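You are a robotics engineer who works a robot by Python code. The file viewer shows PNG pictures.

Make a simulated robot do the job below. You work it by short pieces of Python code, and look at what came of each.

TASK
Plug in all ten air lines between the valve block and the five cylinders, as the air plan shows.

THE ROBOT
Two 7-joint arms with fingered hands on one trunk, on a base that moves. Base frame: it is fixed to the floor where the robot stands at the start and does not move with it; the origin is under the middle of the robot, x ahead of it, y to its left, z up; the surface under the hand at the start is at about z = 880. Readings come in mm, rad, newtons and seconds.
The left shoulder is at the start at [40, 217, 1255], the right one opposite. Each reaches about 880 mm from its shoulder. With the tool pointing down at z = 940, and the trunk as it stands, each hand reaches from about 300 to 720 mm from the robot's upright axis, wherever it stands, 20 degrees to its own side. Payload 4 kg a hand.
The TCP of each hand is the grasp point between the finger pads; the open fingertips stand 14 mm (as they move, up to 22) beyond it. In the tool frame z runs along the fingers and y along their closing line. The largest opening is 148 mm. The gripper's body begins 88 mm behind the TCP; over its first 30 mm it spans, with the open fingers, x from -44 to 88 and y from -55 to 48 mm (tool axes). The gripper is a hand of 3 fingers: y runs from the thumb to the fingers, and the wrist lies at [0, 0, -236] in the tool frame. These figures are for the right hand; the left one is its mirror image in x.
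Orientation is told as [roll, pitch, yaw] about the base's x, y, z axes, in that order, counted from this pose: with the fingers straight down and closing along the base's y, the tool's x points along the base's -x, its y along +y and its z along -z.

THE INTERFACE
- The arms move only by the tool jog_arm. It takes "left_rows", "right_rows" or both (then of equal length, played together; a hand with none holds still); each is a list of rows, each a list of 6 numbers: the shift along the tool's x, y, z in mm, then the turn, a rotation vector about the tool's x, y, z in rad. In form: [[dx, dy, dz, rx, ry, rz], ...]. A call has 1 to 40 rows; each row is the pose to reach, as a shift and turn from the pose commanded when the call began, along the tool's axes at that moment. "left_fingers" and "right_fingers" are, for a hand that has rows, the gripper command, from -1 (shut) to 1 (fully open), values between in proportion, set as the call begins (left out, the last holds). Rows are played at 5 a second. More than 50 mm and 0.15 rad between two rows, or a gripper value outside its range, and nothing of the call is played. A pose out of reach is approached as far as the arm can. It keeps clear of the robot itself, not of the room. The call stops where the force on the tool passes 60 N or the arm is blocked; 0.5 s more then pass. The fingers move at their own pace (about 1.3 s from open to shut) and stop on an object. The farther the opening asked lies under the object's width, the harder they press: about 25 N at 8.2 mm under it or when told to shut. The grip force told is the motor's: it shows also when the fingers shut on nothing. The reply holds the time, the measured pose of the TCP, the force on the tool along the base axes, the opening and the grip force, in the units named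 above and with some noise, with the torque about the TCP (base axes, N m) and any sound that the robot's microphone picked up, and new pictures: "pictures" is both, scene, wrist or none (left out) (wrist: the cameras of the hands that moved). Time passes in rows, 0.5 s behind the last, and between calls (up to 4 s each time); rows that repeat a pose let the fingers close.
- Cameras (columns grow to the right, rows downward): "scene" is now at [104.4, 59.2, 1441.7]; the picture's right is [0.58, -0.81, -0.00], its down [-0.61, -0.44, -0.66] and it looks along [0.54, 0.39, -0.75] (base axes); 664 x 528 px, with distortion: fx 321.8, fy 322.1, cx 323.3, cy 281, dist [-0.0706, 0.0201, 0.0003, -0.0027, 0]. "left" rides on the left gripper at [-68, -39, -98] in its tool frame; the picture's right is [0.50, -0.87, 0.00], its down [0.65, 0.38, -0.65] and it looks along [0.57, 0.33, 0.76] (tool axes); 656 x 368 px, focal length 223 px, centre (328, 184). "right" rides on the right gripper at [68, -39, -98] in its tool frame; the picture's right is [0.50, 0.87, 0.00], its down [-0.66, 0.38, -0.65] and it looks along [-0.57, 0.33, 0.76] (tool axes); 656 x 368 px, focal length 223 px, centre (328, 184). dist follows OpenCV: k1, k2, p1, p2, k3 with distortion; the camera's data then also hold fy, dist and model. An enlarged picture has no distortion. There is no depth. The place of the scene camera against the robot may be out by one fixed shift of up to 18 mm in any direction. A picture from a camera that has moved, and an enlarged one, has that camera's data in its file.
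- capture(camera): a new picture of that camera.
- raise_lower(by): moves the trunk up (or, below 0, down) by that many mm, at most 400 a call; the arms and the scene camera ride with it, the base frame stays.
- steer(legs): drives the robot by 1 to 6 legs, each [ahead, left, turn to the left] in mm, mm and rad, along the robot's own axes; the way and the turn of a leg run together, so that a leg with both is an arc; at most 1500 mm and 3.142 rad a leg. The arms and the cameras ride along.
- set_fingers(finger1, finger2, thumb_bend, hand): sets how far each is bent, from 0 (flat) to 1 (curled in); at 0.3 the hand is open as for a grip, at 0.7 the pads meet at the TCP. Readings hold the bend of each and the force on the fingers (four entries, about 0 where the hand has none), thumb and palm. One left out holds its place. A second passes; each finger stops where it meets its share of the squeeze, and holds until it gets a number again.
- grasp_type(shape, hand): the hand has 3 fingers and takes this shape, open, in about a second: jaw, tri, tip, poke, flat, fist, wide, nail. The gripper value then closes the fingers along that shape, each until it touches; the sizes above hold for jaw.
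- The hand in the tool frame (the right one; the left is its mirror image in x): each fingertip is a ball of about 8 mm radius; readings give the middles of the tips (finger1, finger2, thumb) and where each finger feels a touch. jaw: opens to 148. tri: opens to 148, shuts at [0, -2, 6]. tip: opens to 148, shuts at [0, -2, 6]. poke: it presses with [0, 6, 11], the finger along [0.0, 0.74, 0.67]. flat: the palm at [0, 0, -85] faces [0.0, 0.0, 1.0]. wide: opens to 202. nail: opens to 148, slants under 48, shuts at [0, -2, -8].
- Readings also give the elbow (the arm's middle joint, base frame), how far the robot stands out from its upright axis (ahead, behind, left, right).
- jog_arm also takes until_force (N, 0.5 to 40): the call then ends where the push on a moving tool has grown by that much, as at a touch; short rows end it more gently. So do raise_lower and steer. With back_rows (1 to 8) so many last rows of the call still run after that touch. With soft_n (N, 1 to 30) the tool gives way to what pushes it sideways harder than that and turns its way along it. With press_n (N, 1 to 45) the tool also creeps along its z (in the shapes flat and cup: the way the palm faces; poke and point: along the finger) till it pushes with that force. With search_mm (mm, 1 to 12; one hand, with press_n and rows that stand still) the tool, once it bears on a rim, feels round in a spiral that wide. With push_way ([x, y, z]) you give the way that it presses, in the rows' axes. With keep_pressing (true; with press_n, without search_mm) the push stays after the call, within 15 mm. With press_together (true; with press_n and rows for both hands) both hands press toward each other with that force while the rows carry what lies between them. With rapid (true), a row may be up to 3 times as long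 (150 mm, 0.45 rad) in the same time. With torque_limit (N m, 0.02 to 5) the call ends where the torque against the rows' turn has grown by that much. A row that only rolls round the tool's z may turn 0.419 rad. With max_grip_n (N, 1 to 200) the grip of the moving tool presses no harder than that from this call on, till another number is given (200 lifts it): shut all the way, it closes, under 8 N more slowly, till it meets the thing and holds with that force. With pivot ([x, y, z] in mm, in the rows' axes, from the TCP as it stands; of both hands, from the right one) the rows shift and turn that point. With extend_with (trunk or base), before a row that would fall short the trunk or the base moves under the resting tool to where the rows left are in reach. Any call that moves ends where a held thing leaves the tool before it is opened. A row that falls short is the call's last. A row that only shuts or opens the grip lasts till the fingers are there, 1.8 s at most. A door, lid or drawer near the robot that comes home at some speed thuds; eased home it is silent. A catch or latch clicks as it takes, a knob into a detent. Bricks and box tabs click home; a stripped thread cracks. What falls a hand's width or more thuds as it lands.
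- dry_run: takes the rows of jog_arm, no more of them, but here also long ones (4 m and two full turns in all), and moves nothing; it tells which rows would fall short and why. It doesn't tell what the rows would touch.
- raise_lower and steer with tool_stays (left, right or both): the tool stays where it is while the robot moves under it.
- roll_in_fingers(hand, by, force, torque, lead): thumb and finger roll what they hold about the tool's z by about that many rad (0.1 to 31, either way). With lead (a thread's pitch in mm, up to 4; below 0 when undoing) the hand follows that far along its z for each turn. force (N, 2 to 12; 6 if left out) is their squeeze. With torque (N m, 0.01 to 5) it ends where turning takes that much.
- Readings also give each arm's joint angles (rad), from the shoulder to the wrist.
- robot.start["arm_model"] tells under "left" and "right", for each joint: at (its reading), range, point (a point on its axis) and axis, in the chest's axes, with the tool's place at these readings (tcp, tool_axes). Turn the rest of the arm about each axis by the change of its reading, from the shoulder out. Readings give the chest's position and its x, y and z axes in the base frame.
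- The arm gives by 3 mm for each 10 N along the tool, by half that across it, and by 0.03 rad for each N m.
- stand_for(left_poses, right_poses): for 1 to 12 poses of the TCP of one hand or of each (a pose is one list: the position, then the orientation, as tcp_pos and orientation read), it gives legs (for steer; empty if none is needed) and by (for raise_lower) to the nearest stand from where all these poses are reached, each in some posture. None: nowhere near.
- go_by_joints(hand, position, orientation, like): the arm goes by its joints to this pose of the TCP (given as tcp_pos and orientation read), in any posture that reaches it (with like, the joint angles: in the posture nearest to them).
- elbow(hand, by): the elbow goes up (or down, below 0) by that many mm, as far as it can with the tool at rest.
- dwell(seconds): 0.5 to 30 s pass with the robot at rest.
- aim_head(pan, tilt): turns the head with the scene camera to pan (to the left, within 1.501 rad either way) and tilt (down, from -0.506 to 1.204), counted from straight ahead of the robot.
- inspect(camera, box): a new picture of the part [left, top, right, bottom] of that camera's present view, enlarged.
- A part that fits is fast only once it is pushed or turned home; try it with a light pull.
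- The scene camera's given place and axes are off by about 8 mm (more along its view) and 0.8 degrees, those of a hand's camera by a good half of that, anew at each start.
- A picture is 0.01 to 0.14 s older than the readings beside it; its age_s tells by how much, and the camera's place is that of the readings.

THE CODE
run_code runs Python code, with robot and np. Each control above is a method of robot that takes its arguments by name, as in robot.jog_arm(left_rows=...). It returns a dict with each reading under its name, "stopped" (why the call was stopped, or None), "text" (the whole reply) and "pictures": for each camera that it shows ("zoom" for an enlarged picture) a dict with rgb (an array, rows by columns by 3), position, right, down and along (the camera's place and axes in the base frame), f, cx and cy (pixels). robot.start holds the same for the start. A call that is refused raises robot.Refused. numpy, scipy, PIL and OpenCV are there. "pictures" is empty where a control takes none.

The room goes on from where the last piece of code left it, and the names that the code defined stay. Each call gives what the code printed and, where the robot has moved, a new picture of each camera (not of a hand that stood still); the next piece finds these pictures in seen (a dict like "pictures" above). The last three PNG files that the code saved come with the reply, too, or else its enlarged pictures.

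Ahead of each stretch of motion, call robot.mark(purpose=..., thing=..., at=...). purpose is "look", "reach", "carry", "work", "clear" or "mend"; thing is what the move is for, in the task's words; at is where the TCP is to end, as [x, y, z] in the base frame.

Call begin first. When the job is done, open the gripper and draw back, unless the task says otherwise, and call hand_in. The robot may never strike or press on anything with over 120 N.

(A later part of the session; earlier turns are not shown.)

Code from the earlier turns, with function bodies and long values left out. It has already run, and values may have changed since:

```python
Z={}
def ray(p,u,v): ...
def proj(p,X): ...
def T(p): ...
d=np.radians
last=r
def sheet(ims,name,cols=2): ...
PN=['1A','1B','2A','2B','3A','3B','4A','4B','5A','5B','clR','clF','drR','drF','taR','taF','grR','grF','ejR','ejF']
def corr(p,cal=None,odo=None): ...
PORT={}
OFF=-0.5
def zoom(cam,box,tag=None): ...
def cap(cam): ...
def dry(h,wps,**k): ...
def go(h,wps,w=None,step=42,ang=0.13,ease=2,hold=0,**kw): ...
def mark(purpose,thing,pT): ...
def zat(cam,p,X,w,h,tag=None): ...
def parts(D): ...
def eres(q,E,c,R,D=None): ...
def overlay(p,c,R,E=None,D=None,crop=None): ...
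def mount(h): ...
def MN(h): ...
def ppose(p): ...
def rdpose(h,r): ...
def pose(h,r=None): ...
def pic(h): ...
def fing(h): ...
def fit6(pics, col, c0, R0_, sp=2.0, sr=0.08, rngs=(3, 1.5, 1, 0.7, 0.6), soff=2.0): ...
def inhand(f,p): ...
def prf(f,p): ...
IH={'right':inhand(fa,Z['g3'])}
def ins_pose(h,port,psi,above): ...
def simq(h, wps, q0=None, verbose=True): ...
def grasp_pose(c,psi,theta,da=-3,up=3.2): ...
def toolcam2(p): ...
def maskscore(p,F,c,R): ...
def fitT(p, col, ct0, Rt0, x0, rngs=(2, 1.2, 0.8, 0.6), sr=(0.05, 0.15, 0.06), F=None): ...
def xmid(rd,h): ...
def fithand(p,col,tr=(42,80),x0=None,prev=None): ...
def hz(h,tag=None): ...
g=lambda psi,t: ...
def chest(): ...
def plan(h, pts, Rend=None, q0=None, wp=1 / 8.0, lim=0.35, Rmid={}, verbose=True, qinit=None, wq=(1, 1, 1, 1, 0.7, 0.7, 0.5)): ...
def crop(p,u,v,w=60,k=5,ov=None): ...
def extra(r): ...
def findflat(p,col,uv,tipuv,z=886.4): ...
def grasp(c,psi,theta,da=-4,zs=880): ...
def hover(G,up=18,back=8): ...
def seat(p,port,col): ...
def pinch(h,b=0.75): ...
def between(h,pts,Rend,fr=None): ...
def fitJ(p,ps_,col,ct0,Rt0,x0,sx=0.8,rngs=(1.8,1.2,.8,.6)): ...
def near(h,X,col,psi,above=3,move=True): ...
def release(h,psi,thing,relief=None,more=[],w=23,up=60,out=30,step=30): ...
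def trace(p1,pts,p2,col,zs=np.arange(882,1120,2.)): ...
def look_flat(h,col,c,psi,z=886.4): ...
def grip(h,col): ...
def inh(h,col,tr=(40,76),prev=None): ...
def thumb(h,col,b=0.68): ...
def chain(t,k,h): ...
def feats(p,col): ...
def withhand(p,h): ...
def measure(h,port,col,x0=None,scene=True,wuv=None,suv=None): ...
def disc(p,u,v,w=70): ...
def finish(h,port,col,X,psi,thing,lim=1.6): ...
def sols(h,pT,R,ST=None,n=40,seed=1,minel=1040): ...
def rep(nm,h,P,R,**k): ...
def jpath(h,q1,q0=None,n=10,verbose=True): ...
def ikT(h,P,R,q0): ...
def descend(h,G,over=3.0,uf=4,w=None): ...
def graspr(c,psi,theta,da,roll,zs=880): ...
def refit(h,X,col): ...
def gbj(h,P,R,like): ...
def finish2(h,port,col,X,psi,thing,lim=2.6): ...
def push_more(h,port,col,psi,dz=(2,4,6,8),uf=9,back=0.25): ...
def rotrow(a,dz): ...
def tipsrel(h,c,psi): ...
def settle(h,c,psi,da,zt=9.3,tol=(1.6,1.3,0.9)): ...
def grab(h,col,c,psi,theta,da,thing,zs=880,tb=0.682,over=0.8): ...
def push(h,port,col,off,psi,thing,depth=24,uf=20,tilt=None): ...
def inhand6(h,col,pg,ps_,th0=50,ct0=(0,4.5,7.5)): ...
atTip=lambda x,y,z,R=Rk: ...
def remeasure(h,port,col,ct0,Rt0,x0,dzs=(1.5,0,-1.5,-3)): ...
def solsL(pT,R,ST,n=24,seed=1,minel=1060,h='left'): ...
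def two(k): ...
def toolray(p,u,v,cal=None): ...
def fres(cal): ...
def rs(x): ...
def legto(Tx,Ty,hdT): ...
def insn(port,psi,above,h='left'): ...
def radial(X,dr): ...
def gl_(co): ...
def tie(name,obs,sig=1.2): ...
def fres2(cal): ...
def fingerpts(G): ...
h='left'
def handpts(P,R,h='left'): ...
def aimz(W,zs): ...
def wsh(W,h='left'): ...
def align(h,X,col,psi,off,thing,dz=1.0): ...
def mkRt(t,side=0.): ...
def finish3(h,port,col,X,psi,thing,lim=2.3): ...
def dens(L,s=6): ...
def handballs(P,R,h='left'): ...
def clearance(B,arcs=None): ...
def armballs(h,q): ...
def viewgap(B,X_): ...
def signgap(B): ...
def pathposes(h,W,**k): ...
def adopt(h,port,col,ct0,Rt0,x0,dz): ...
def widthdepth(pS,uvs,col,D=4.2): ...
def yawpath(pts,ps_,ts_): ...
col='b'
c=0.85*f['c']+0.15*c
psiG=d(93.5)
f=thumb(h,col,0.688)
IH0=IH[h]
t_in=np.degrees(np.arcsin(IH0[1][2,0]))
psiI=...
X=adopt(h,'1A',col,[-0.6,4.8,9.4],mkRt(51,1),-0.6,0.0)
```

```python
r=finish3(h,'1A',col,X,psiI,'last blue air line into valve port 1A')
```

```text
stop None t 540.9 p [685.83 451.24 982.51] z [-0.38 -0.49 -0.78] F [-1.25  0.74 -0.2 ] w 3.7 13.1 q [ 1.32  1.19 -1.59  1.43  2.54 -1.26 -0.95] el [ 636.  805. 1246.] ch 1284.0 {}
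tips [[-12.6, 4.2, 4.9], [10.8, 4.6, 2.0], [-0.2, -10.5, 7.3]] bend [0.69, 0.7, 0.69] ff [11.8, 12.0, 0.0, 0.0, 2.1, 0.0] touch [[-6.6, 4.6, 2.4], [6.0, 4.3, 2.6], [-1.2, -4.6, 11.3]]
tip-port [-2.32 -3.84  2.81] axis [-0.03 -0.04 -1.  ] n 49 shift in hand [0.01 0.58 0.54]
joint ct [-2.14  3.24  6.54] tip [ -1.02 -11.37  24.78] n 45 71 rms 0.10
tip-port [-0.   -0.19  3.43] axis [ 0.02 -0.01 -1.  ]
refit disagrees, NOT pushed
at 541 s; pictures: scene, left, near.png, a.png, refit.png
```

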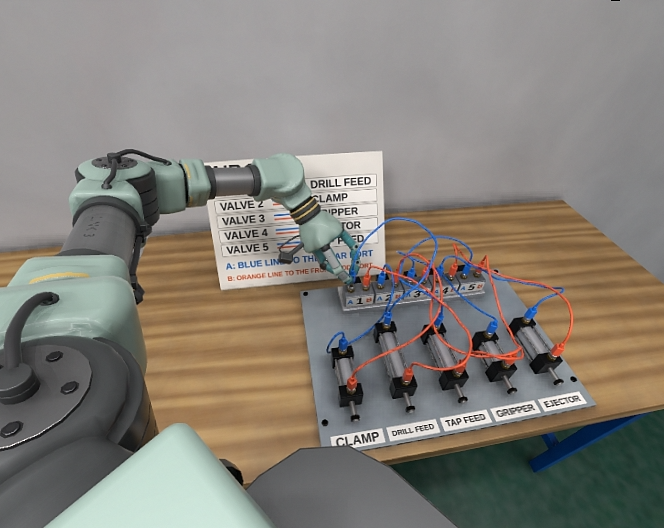

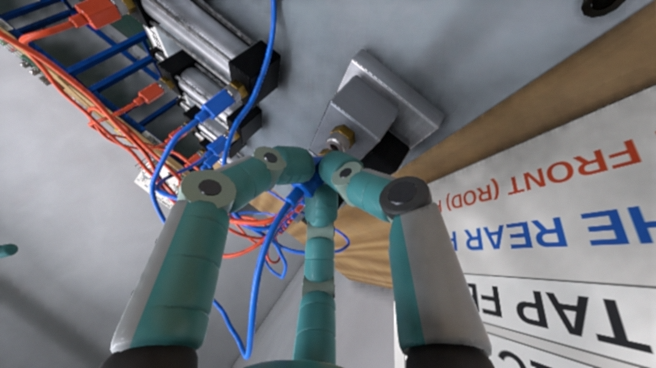

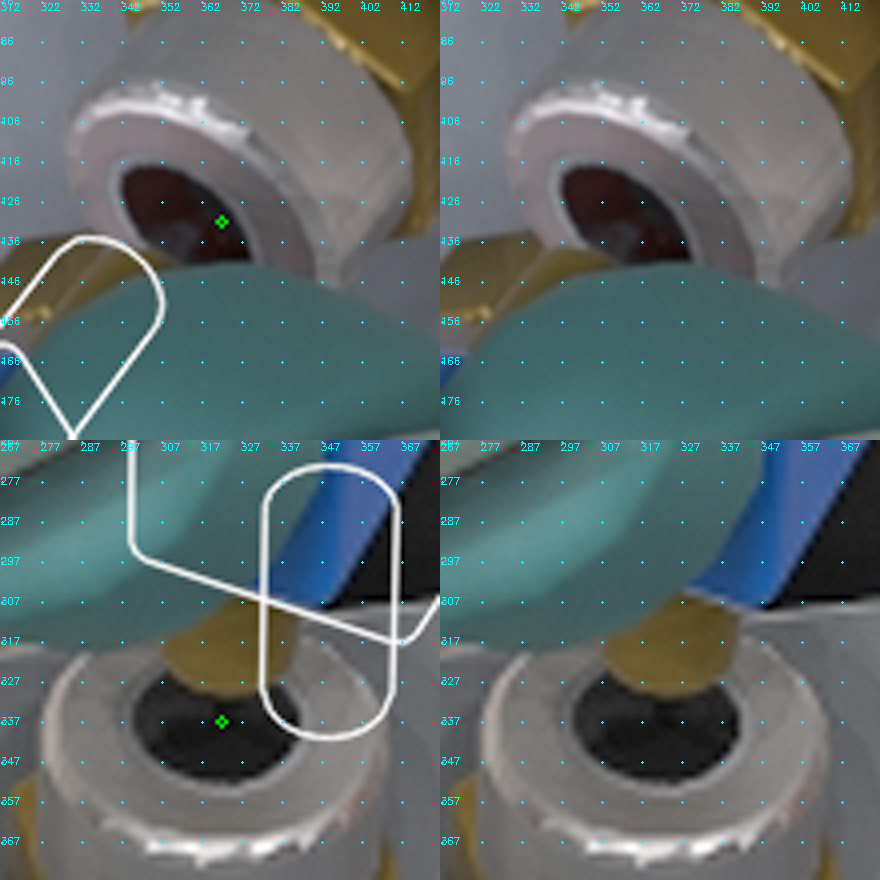

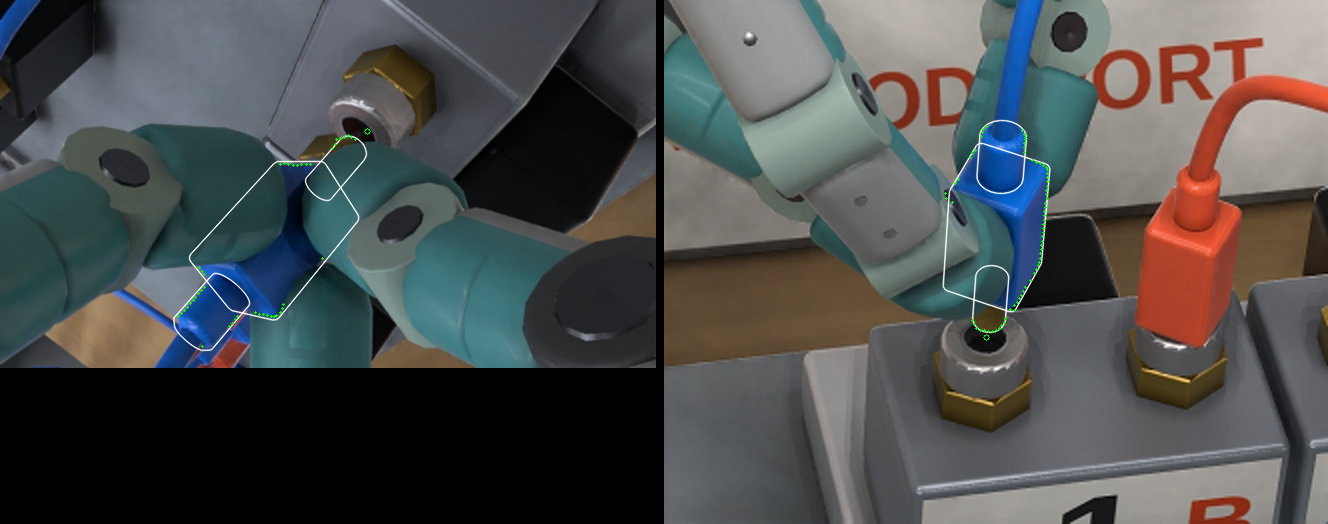

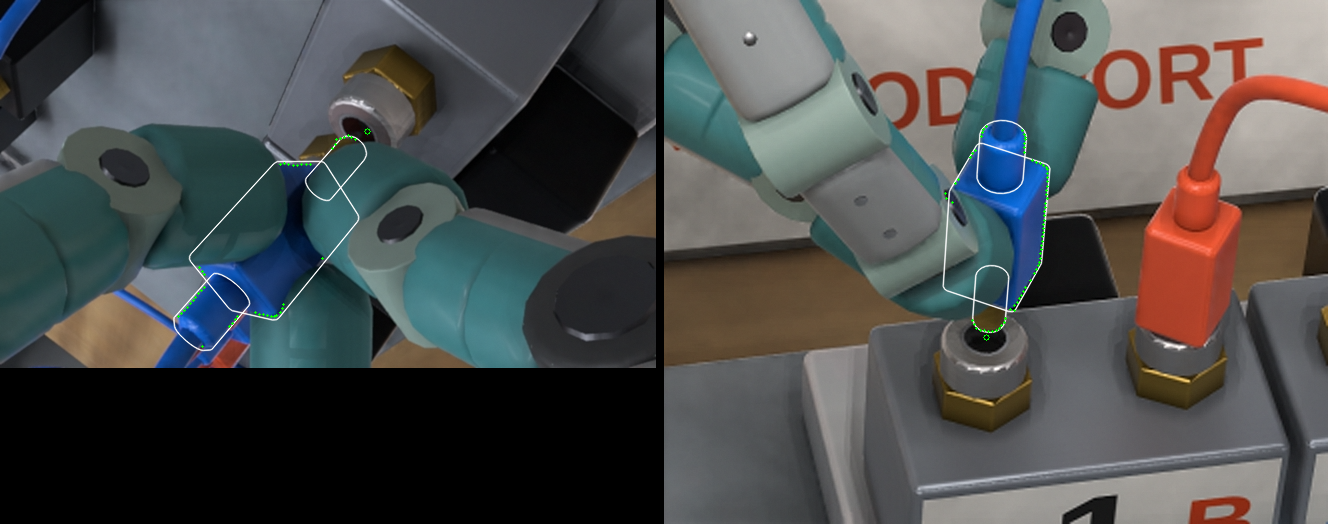

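```python
p=Z['nh'];o_r,dd=ray(corr(p),358.5-OFF,131.5-OFF);X2=o_r+dd*((X-o_r)@dd);print(X2-X,X2-PORT['1A'])
res_=[]
for al_ in(0,1.5,3):
    X3=X2+dd*al_;ps_=withhand(dict(Z['ns']),h);sh=np.array([319.3,336.7])-(proj(corr(ps_),X3)[0]+OFF);ps_['cx']+=sh[0];ps_['cy']+=sh[1]
    f=fitJ(p,ps_,col,f['ct'] if False else np.array([-1.2,4.2,8.2]),mkRt(51.3,2),-1.0,sx=3,rngs=(2.2,1.5,1,.7));off=f['c']+23.4*f['R'][:,0]-X3;print(al_,X3-PORT['1A'],'off',off,'axis',f['R'][:,0]);res_.append((off,f,ps_))
off,f,ps_=res_[1];sheet([overlay(p,f['c'],f['R'],f['Es'][0]),overlay(ps_,f['c'],f['R'],f['Es'][-1])],'a.png')
```

```text
[-1.12 -0.42  0.79] [ 1.2  -1.37  0.79]
joint ct [-1.61  3.79  7.49] tip [ -0.66 -10.77  25.79] n 48 74 rms 0.10
0 [ 1.2  -1.37  0.79] off [ 0.75 -0.85  2.21] axis [ 0.01 -0.01 -1.  ]
joint ct [-0.99  4.33  8.55] tip [ -0.13 -10.17  26.9 ] n 47 75 rms 0.09
1.5 [ 1.1  -2.62 -0.02] off [ 0.58 -0.84  2.51] axis [ 0.01 -0.01 -1.  ]
joint ct [-0.39  4.89  9.6 ] tip [ 0.36 -9.57 27.97] n 49 77 rms 0.12
3 [ 1.   -3.88 -0.84] off [ 0.39 -0.78  2.84] axis [ 0. -0. -1.]
at 541 s; pictures: a.png
```

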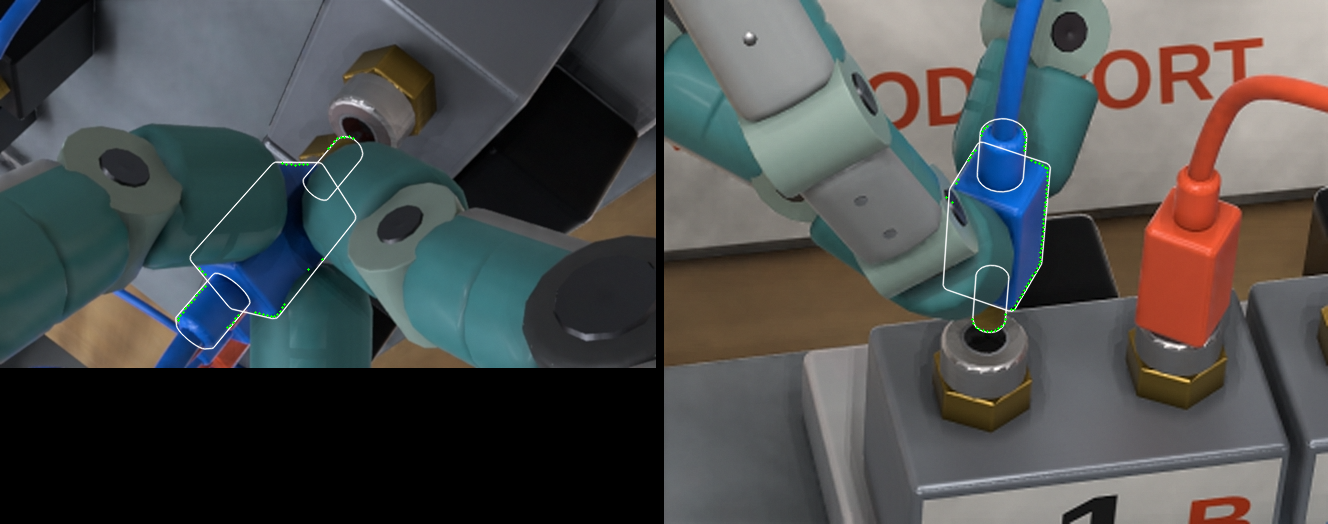

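```python
IH[h]=(f['ct'],f['Rt'])
r=push(h,'1A',col,np.array([0.5,-0.7,2.5]),psiI,'last blue air line into valve port 1A')
```

```text
stop None t 543.7 p [685.55 452.01 965.39] z [-0.3  -0.39 -0.87] F [ 0.67  4.17 18.3 ] w 6.2 15.7 q [ 1.36  1.16 -1.63  1.48  2.34 -1.25 -0.8 ] el [ 638.  792. 1246.] ch 1283.4 {'heard': 'snap'}
tips [[-13.0, 4.7, 4.1], [9.9, 5.6, 1.0], [0.1, -12.4, 5.8]] bend [0.69, 0.7, 0.68] ff [16.2, 14.4, 0.0, 0.0, 1.5, 0.1] touch [[-8.3, 5.3, 2.6], [5.3, 5.0, 3.1], [-0.1, -8.1, 10.9]]
tilt 9 went [ -0.28   0.77 -17.12] heard snap
1A gap 5.3 xy [-0.06 -0.34] n 18
at 544 s; pictures: scene, left, a.png
```

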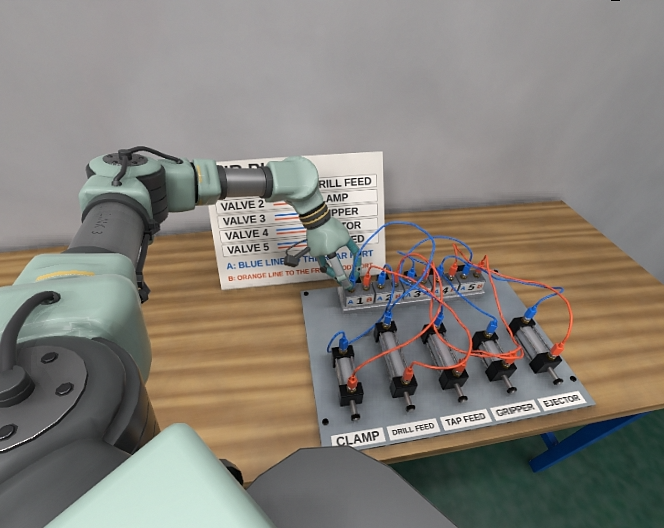

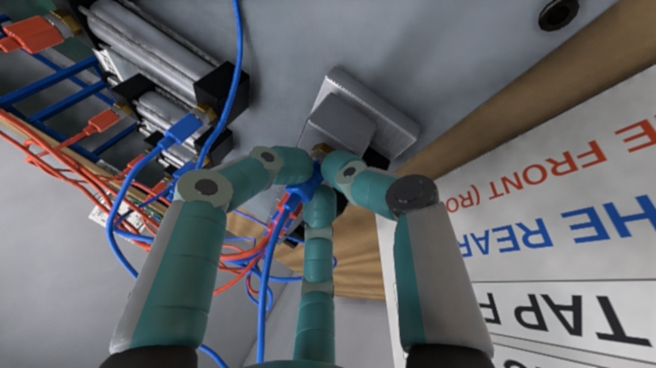

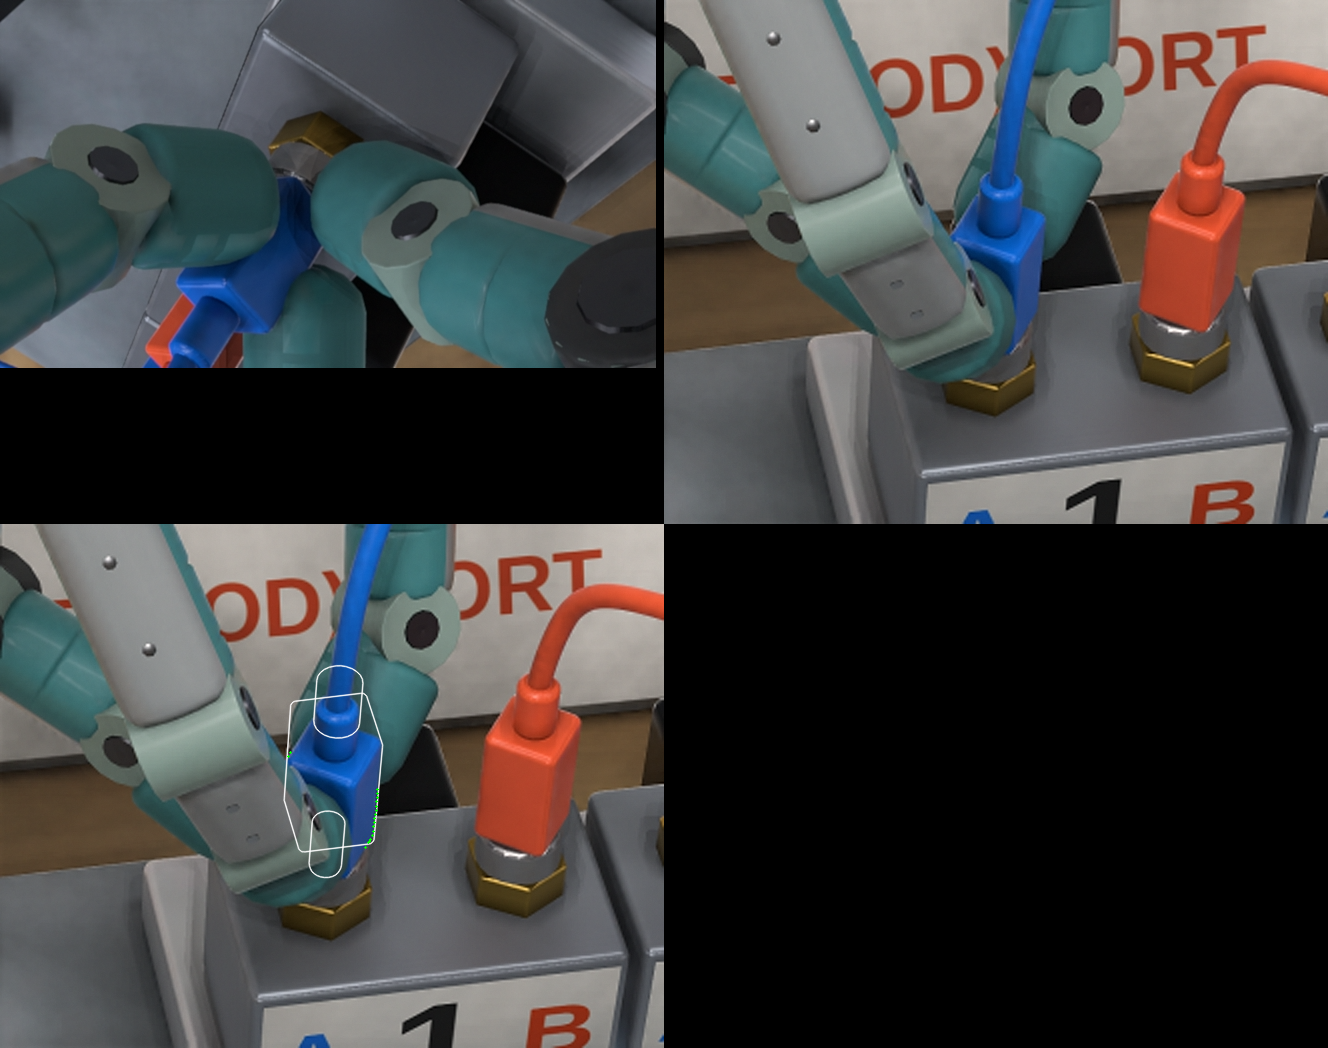

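```python
print(h, psiI, PN)
P,R=pose(h); print(T(P))
```

```text
left 0.9773843811168246 ['1A', '1B', '2A', '2B', '3A', '3B', '4A', '4B', '5A', '5B', 'clR', 'clF', 'drR', 'drF', 'taR', 'taF', 'grR', 'grF', 'ejR', 'ejF']
[777.35 264.61 965.39]
at 544 s; pictures: none, as the robot has not moved
```

```python
print(pose(h)[0])
r=release(h,psiI,'last blue air line at valve port 1A',up=62,out=38,w=25)
im=seat(zat('scene',cap('scene'),PORT['1A']+[0,0,15],50,40),'1A','b')
print(type(im))
```

```text
[685.55 452.01 965.39]
stop None t 546.4 p [ 706.63  482.91 1029.98] z [-0.3  -0.38 -0.88] F [ 0.48 -0.13  0.  ] w 25.3 0.0 q [ 1.48  1.24 -1.59  1.49  2.44 -1.47 -0.72] el [ 632.  818. 1270.] ch 1283.4 {}
heard None
1A gap -0.9 xy [ 0.01 -0.27] n 94
<class 'numpy.ndarray'>
at 546 s; pictures: scene, left, 1483_zoom.png
```

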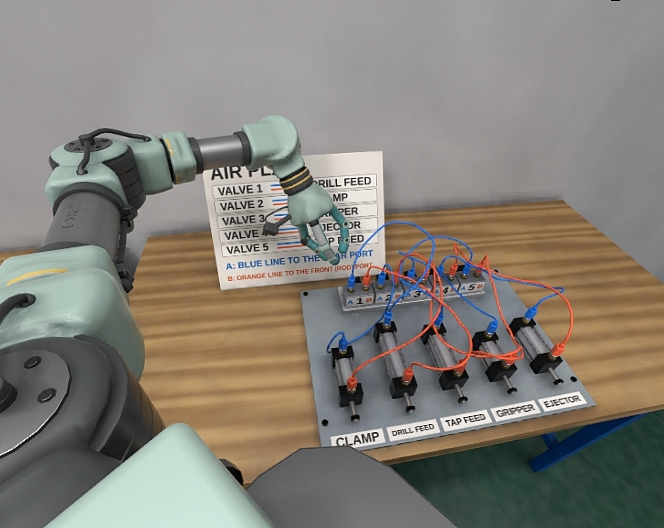

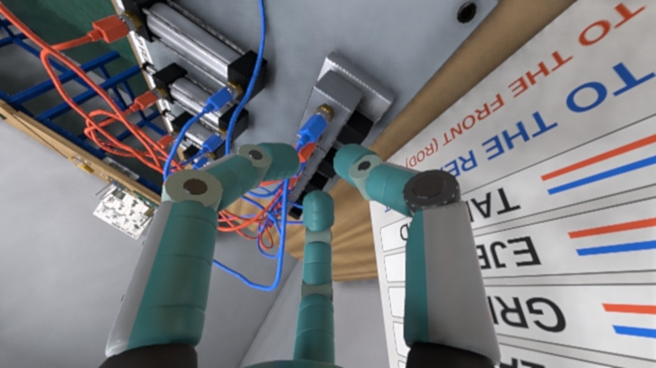

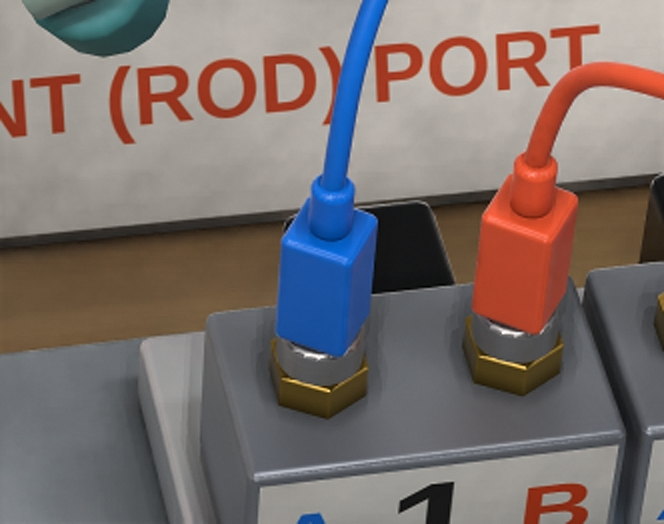

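```python
from PIL import Image, ImageDraw
p0=cap('scene')
tiles=[]
for pn in PN:
    col='b' if pn[-1] in 'AR' else 'o'
    z=zat('scene',p0,PORT[pn]+[0,0,15],50,40)
    try:
        im=seat(z,pn,col)
    except Exception as e:
        print(pn,'fit fail',e)
    t=Image.fromarray(np.asarray(z['rgb']).astype(np.uint8)).resize((398,317))
    ImageDraw.Draw(t).text((5,5),pn,fill=(255,255,0))
    tiles.append(t)
for k,(a,b) in enumerate(((0,10),(10,20))):
    S=Image.new('RGB',(398*4,317*3))
    for i,t in enumerate(tiles[a:b]): S.paste(t,((i%4)*398,(i//4)*317))
    S.save(f'final_{k}.png')
z=zoom('scene',[300,205,600,450]); Image.fromarray(np.asarray(z['rgb']).astype(np.uint8)).save('final_2.png')
```

```text
1A gap -0.9 xy [ 0.02 -0.27] n 94
1B gap -1.1 xy [ 0.   -0.17] n 96
2A gap -0.9 xy [-0.06 -0.29] n 96
2B gap -0.8 xy [-0.07 -0.2 ] n 40
3A gap -0.1 xy [-0.02 -0.1 ] n 83
3B gap -0.9 xy [-0.06 -0.18] n 91
4A gap -0.5 xy [0.1  0.15] n 66
4B gap -0.6 xy [0.22 0.35] n 103
5A gap -0.5 xy [0.02 0.13] n 82
5B gap -1.3 xy [0.21 0.09] n 82
clR gap -1.9 xy [ 0.02 -0.45] n 77
clF gap -0.5 xy [-0.02 -0.3 ] n 75
drR gap -0.6 xy [0.14 0.19] n 85
drF gap -0.6 xy [-0.13 -0.21] n 81
taR gap -1.3 xy [0.12 0.11] n 56
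taF gap -1.1 xy [ 0.03 -0.07] n 80
grR gap -1.5 xy [-0.02 -0.18] n 95
grF gap -2.3 xy [-0.17 -1.  ] n 73
ejR gap -1.1 xy [-0.21 -0.45] n 108
ejF gap -1.4 xy [-0.03 -0.37] n 105
at 546 s; pictures: final_0.png, final_1.png, final_2.png
```

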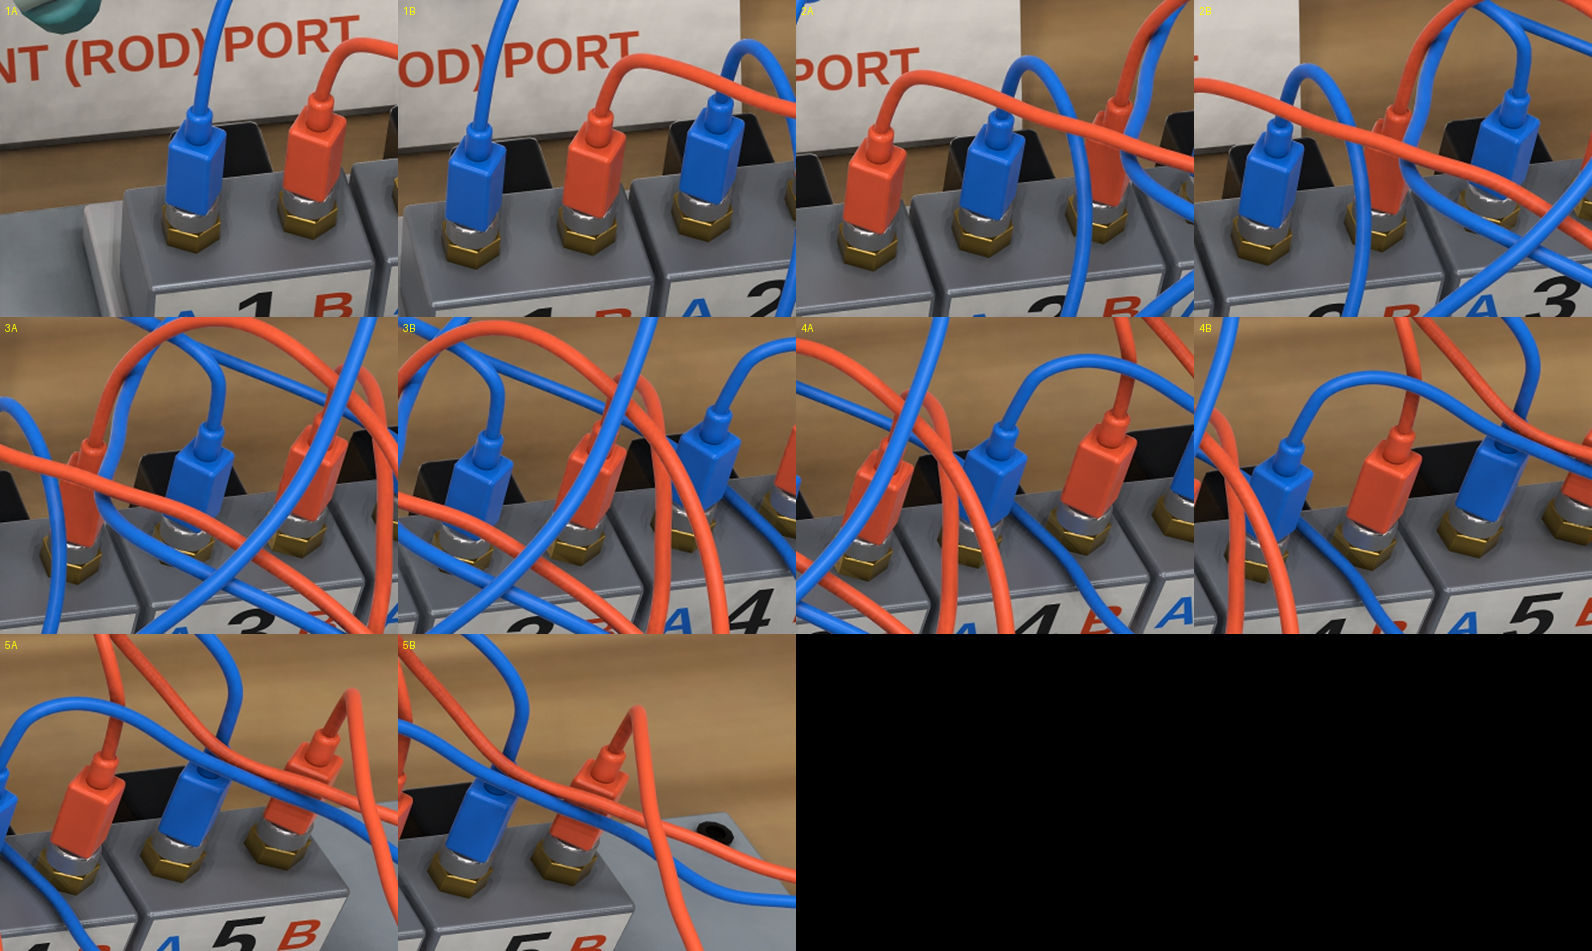

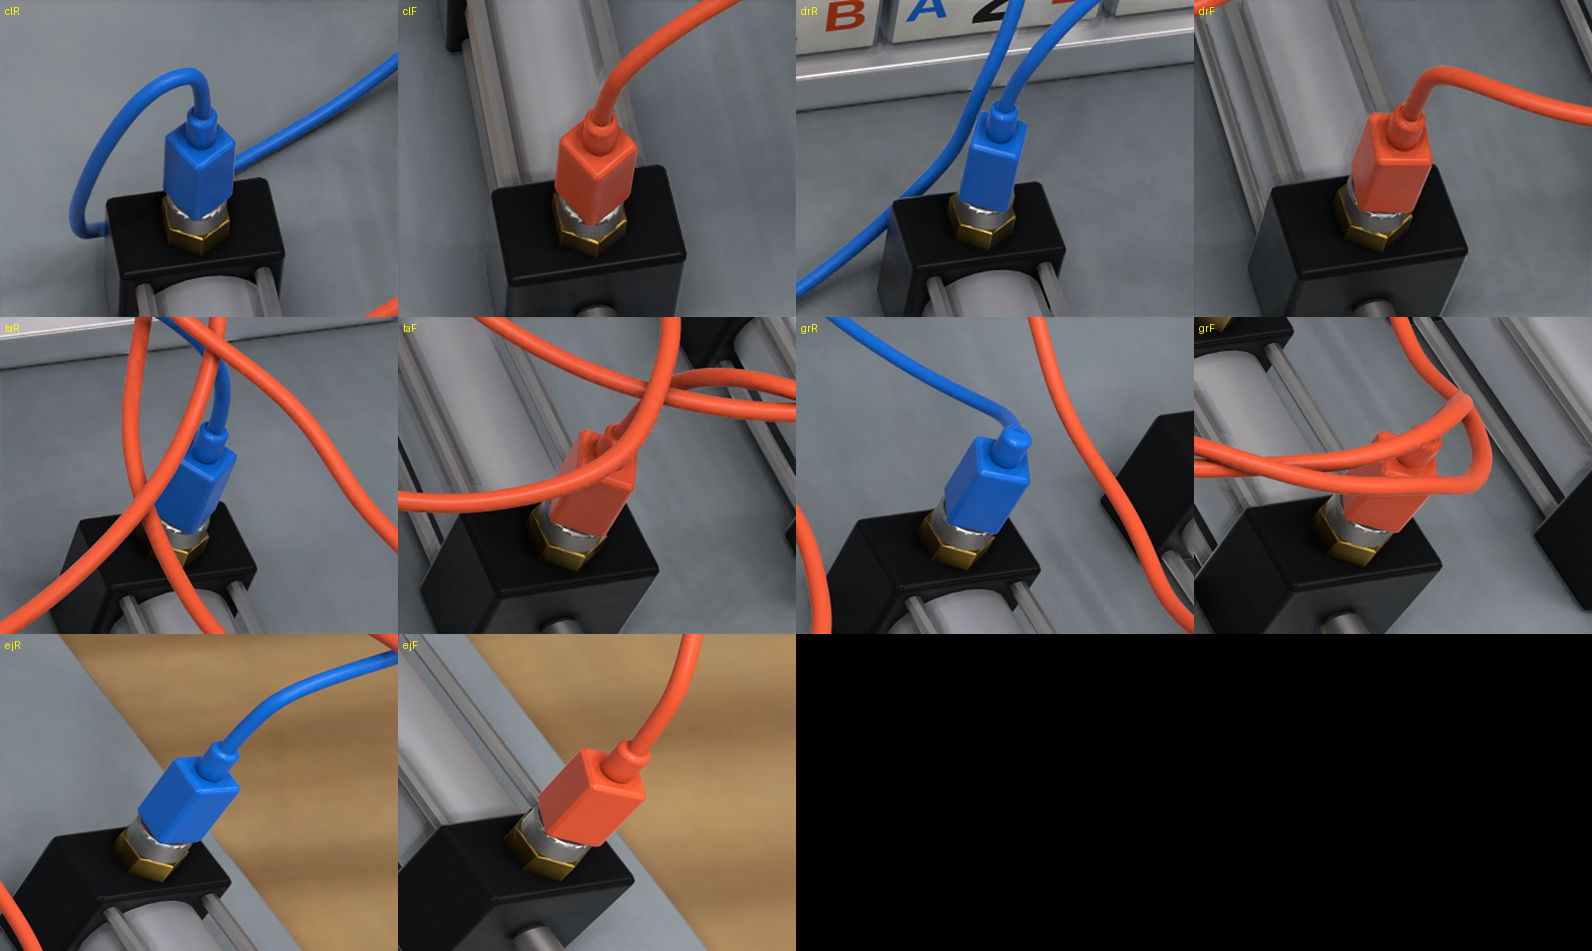

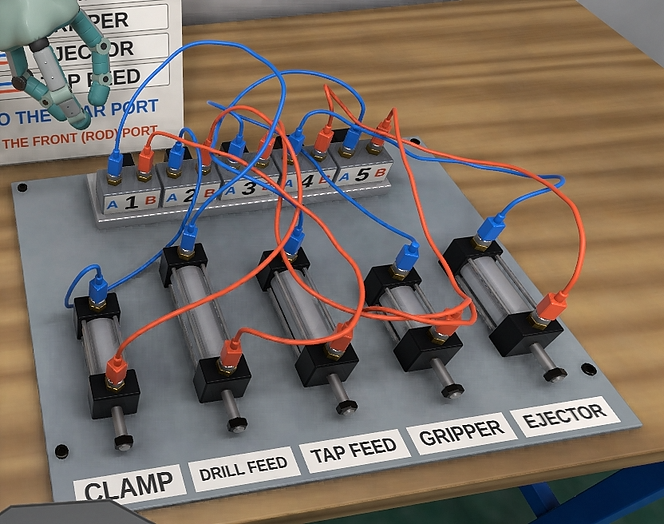

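```python
P,R=pose(h)
W=[(np.array([680,545,1075.]),R),(np.array([600,640,1130.]),R),(np.array([540,700,1150.]),R)]
for p_,R_ in [(P,R)]+W:
    wr=p_-236*R_[:,2]
    print(p_, 'signgap',signgap(handballs(p_,R_)),'wrist',wr,'dist shoulder',np.linalg.norm(wr-np.array([280,723,1280.])))
dry(h,W);
```

```text
[ 706.63  482.91 1029.98] signgap (105, 'th') wrist [ 777.04  572.73 1236.55] dist shoulder 521.0712937517688
[ 680.  545. 1075.] signgap (150, 'th') wrist [ 750.41  634.82 1281.57] dist shoulder 478.60537535503624
[ 600.  640. 1130.] signgap (247, 'th') wrist [ 670.41  729.82 1336.57] dist shoulder 394.545159331357
[ 540.  700. 1150.] signgap (309, 'th') wrist [ 610.41  789.82 1356.57] dist shoulder 345.68456802122773
10 every row is in reach
left fingertips at the last pose, as now bent (base frame): [[325.0, 811.0, 1151.0], [358.0, 798.0, 1149.0], [351.0, 829.0, 1135.0]]
at 546 s; pictures: scene
```

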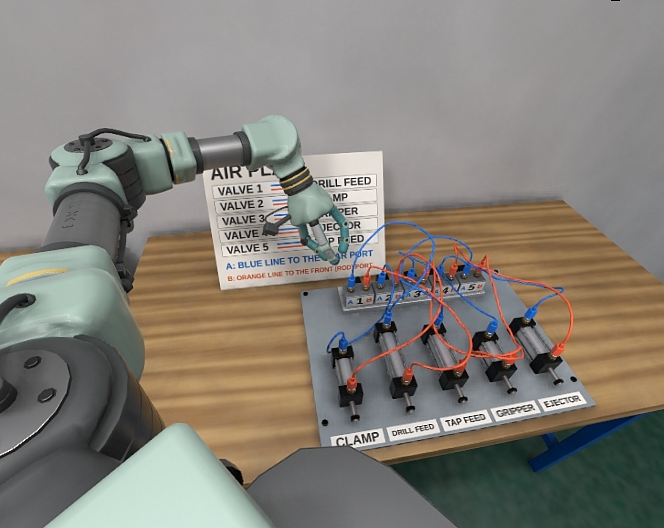

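```python
P,R=pose(h);print(R.round(2))
pp=[(P,R)]+pathposes(h,W)
ts=np.arange(len(pp))*0.2+0.3
hose=np.array([[686,452,980],[686,450,1010],[683,440,1040],[675,420,1070],[660,395,1095],[640,365,1110]],float)
hose=np.array(dens([tuple(x) for x in hose]))
op=np.array([[71,41,6],[-71,41,6],[0,-82,6.]]);sh=np.array([[7,4,6],[-7,4,6],[0,-8,6.]])
for t in np.arange(0,1.5,0.1):
    f=min(1,25/148+t/1.3);tips=sh+(op-sh)*f
    c=np.array([np.interp(t,ts,[q_[0][i] for q_ in pp]) for i in range(3)])
    X=c+tips@R.T
    print(round(t,1),[int(np.min(np.linalg.norm(hose-x,axis=1))) for x in X],signgap([('t',x,9) for x in X]))
```

```text
[[ 0.81 -0.51 -0.3 ]
 [-0.59 -0.71 -0.38]
 [-0.02  0.48 -0.88]]
0.0 [34, 38, 54] (115, 't')
0.1 [35, 40, 58] (112, 't')
0.2 [36, 42, 63] (108, 't')
0.3 [38, 45, 68] (104, 't')
0.4 [39, 54, 76] (103, 't')
0.5 [41, 63, 85] (102, 't')
0.6 [43, 78, 97] (105, 't')
0.7 [46, 94, 110] (108, 't')
0.8 [53, 116, 127] (116, 't')
0.9 [63, 138, 145] (123, 't')
1.0 [72, 161, 162] (132, 't')
1.1 [84, 183, 179] (141, 't')
1.2 [97, 202, 193] (155, 't')
1.3 [112, 221, 208] (168, 't')
1.4 [128, 240, 223] (182, 't')
at 546 s; pictures: none, as the robot has not moved
```

```python
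mark('clear','plugged air lines',W[-1][0])
r=go(h,W,w=148);print('heard',r.get('heard'))
p0=cap('scene')
for pn in PN:
    seat(zat('scene',p0,PORT[pn]+[0,0,15],50,40),pn,'b' if pn[-1] in 'AR' else 'o')
z=zoom('scene',[195,140,395,300]); Image.fromarray(np.asarray(z['rgb']).astype(np.uint8)).save('end_0.png')
z=zoom('scene',[300,205,600,450]); Image.fromarray(np.asarray(z['rgb']).astype(np.uint8)).save('end_1.png')
z=zoom('scene',[340,215,520,360]); Image.fromarray(np.asarray(z['rgb']).astype(np.uint8)).save('end_2.png')
print(last['left_opening'] if 'left_opening' in last else [k for k in last if 'left' in k])
```

```text
stop None t 548.9 p [ 541.42  698.83 1149.77] z [-0.3  -0.38 -0.87] F [-0.78 -0.62  0.7 ] w 147.3 0.1 q [ 1.67  1.96 -1.3   2.23  2.83 -1.95 -0.28] el [ 484. 1026. 1267.] ch 1269.6 {}
heard None
1A gap -1.0 xy [ 0.03 -0.17] n 95
1B gap -1.0 xy [ 0.03 -0.13] n 95
2A gap -0.7 xy [-0.03 -0.22] n 98
2B gap -0.9 xy [-0.03 -0.12] n 48
3A gap 0.0 xy [ 0.01 -0.03] n 85
3B gap -0.9 xy [-0.01 -0.06] n 89
4A gap 3.5 xy [0.06 0.11] n 46
4B gap -0.6 xy [0.22 0.37] n 106
5A gap -0.2 xy [0.06 0.17] n 80
5B gap -1.1 xy [0.32 0.11] n 84
clR gap -1.8 xy [ 0.01 -0.47] n 77
clF gap -0.0 xy [ 0.   -0.25] n 76
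drR gap -0.4 xy [0.17 0.25] n 86
drF gap -0.3 xy [-0.05 -0.13] n 82
taR gap -1.1 xy [0.21 0.2 ] n 54
taF gap -0.9 xy [0.12 0.01] n 80
grR gap -1.5 xy [ 0.09 -0.07] n 97
grF gap -1.5 xy [-0.32 -0.52] n 78
ejR gap -0.9 xy [-0.14 -0.28] n 107
ejF gap -1.3 xy [ 0.01 -0.24] n 107
['left_tcp_pos', 'left_orientation', 'left_ft_force', 'left_wrist_torque', 'left_grip_width', 'left_gripper_force', 'left_shape', 'left_bend', 'left_finger forces', 'left_fingertips', 'left_joint angles', 'left_elbow', "left joints allow a turn about the tool's z of", 'trunk travel left (down, up)']
at 549 s; pictures: scene, left, end_0.png, end_1.png, end_2.png
```

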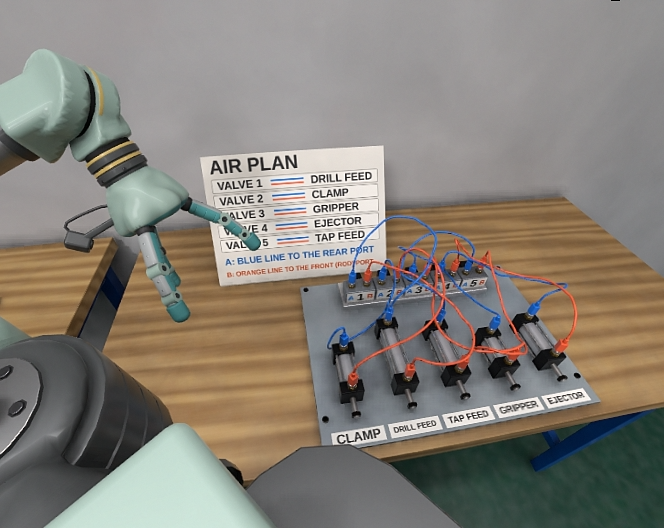

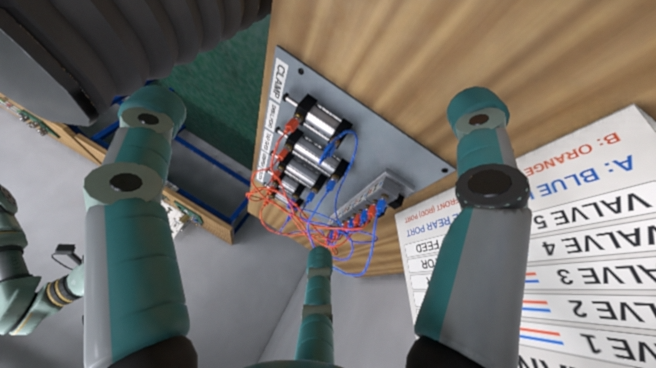

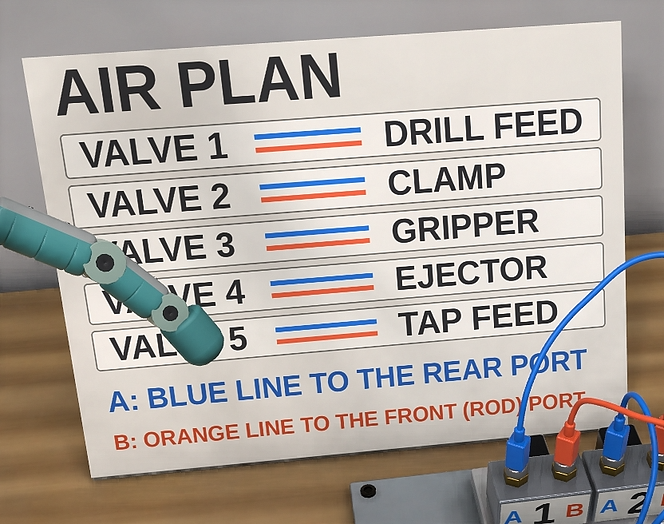

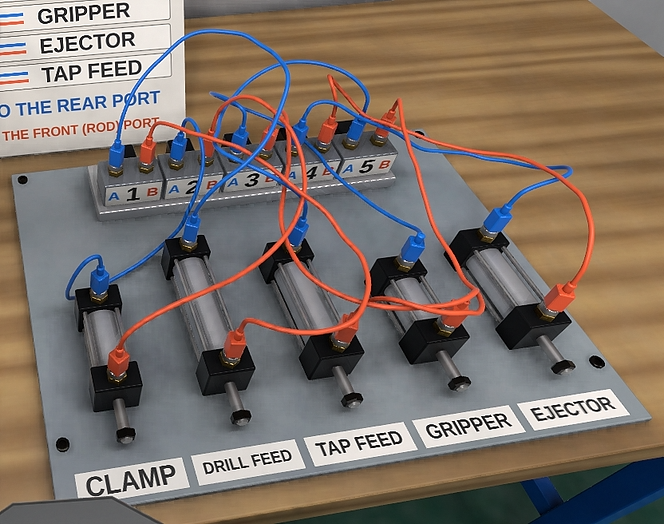

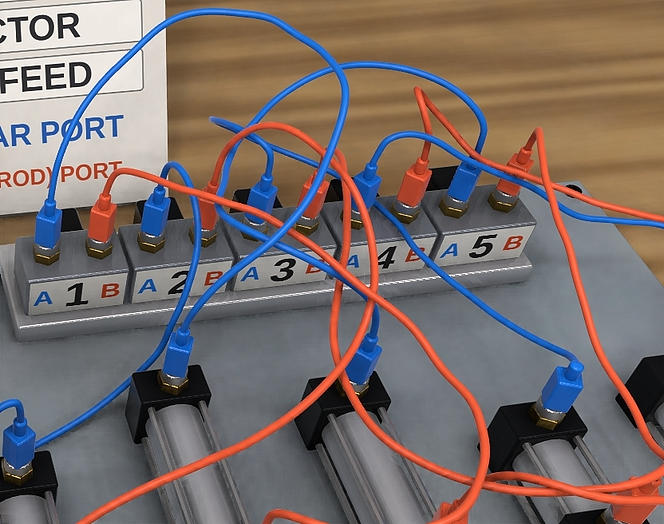

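```python
z=zat('scene',p0,PORT['4A']+[0,0,15],36,29);Image.fromarray(np.asarray(z['rgb']).astype(np.uint8)).save('chk_0.png')
im=seat(z,'4A','b')
z=zoom('scene',[430,305,540,392]);Image.fromarray(np.asarray(z['rgb']).astype(np.uint8)).save('chk_1.png')
pl=cap('left');z=zat('left',pl,(PORT['3A']+PORT['4A'])/2+[0,0,15],70,40);Image.fromarray(np.asarray(z['rgb']).astype(np.uint8)).save('chk_2.png')
```

```text
4A gap 3.5 xy [0.06 0.11] n 49
at 549 s; pictures: chk_0.png, chk_1.png, chk_2.png
```

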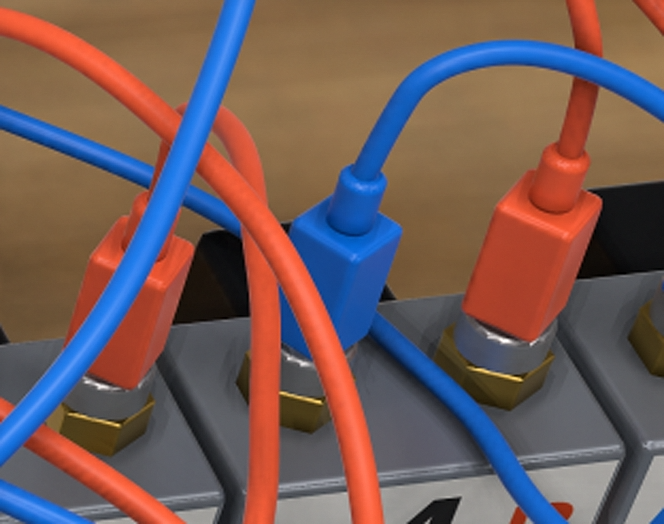

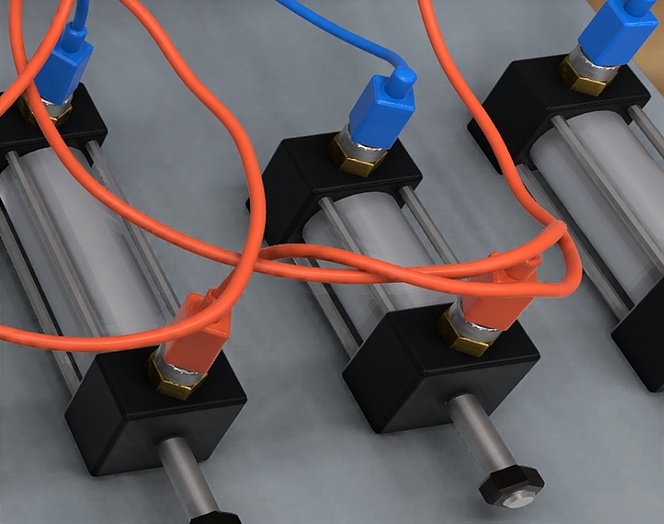

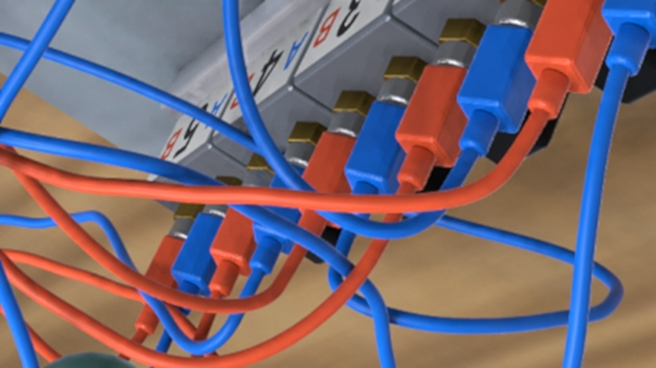

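Request:
hand_in()

```text
Handed in.
```

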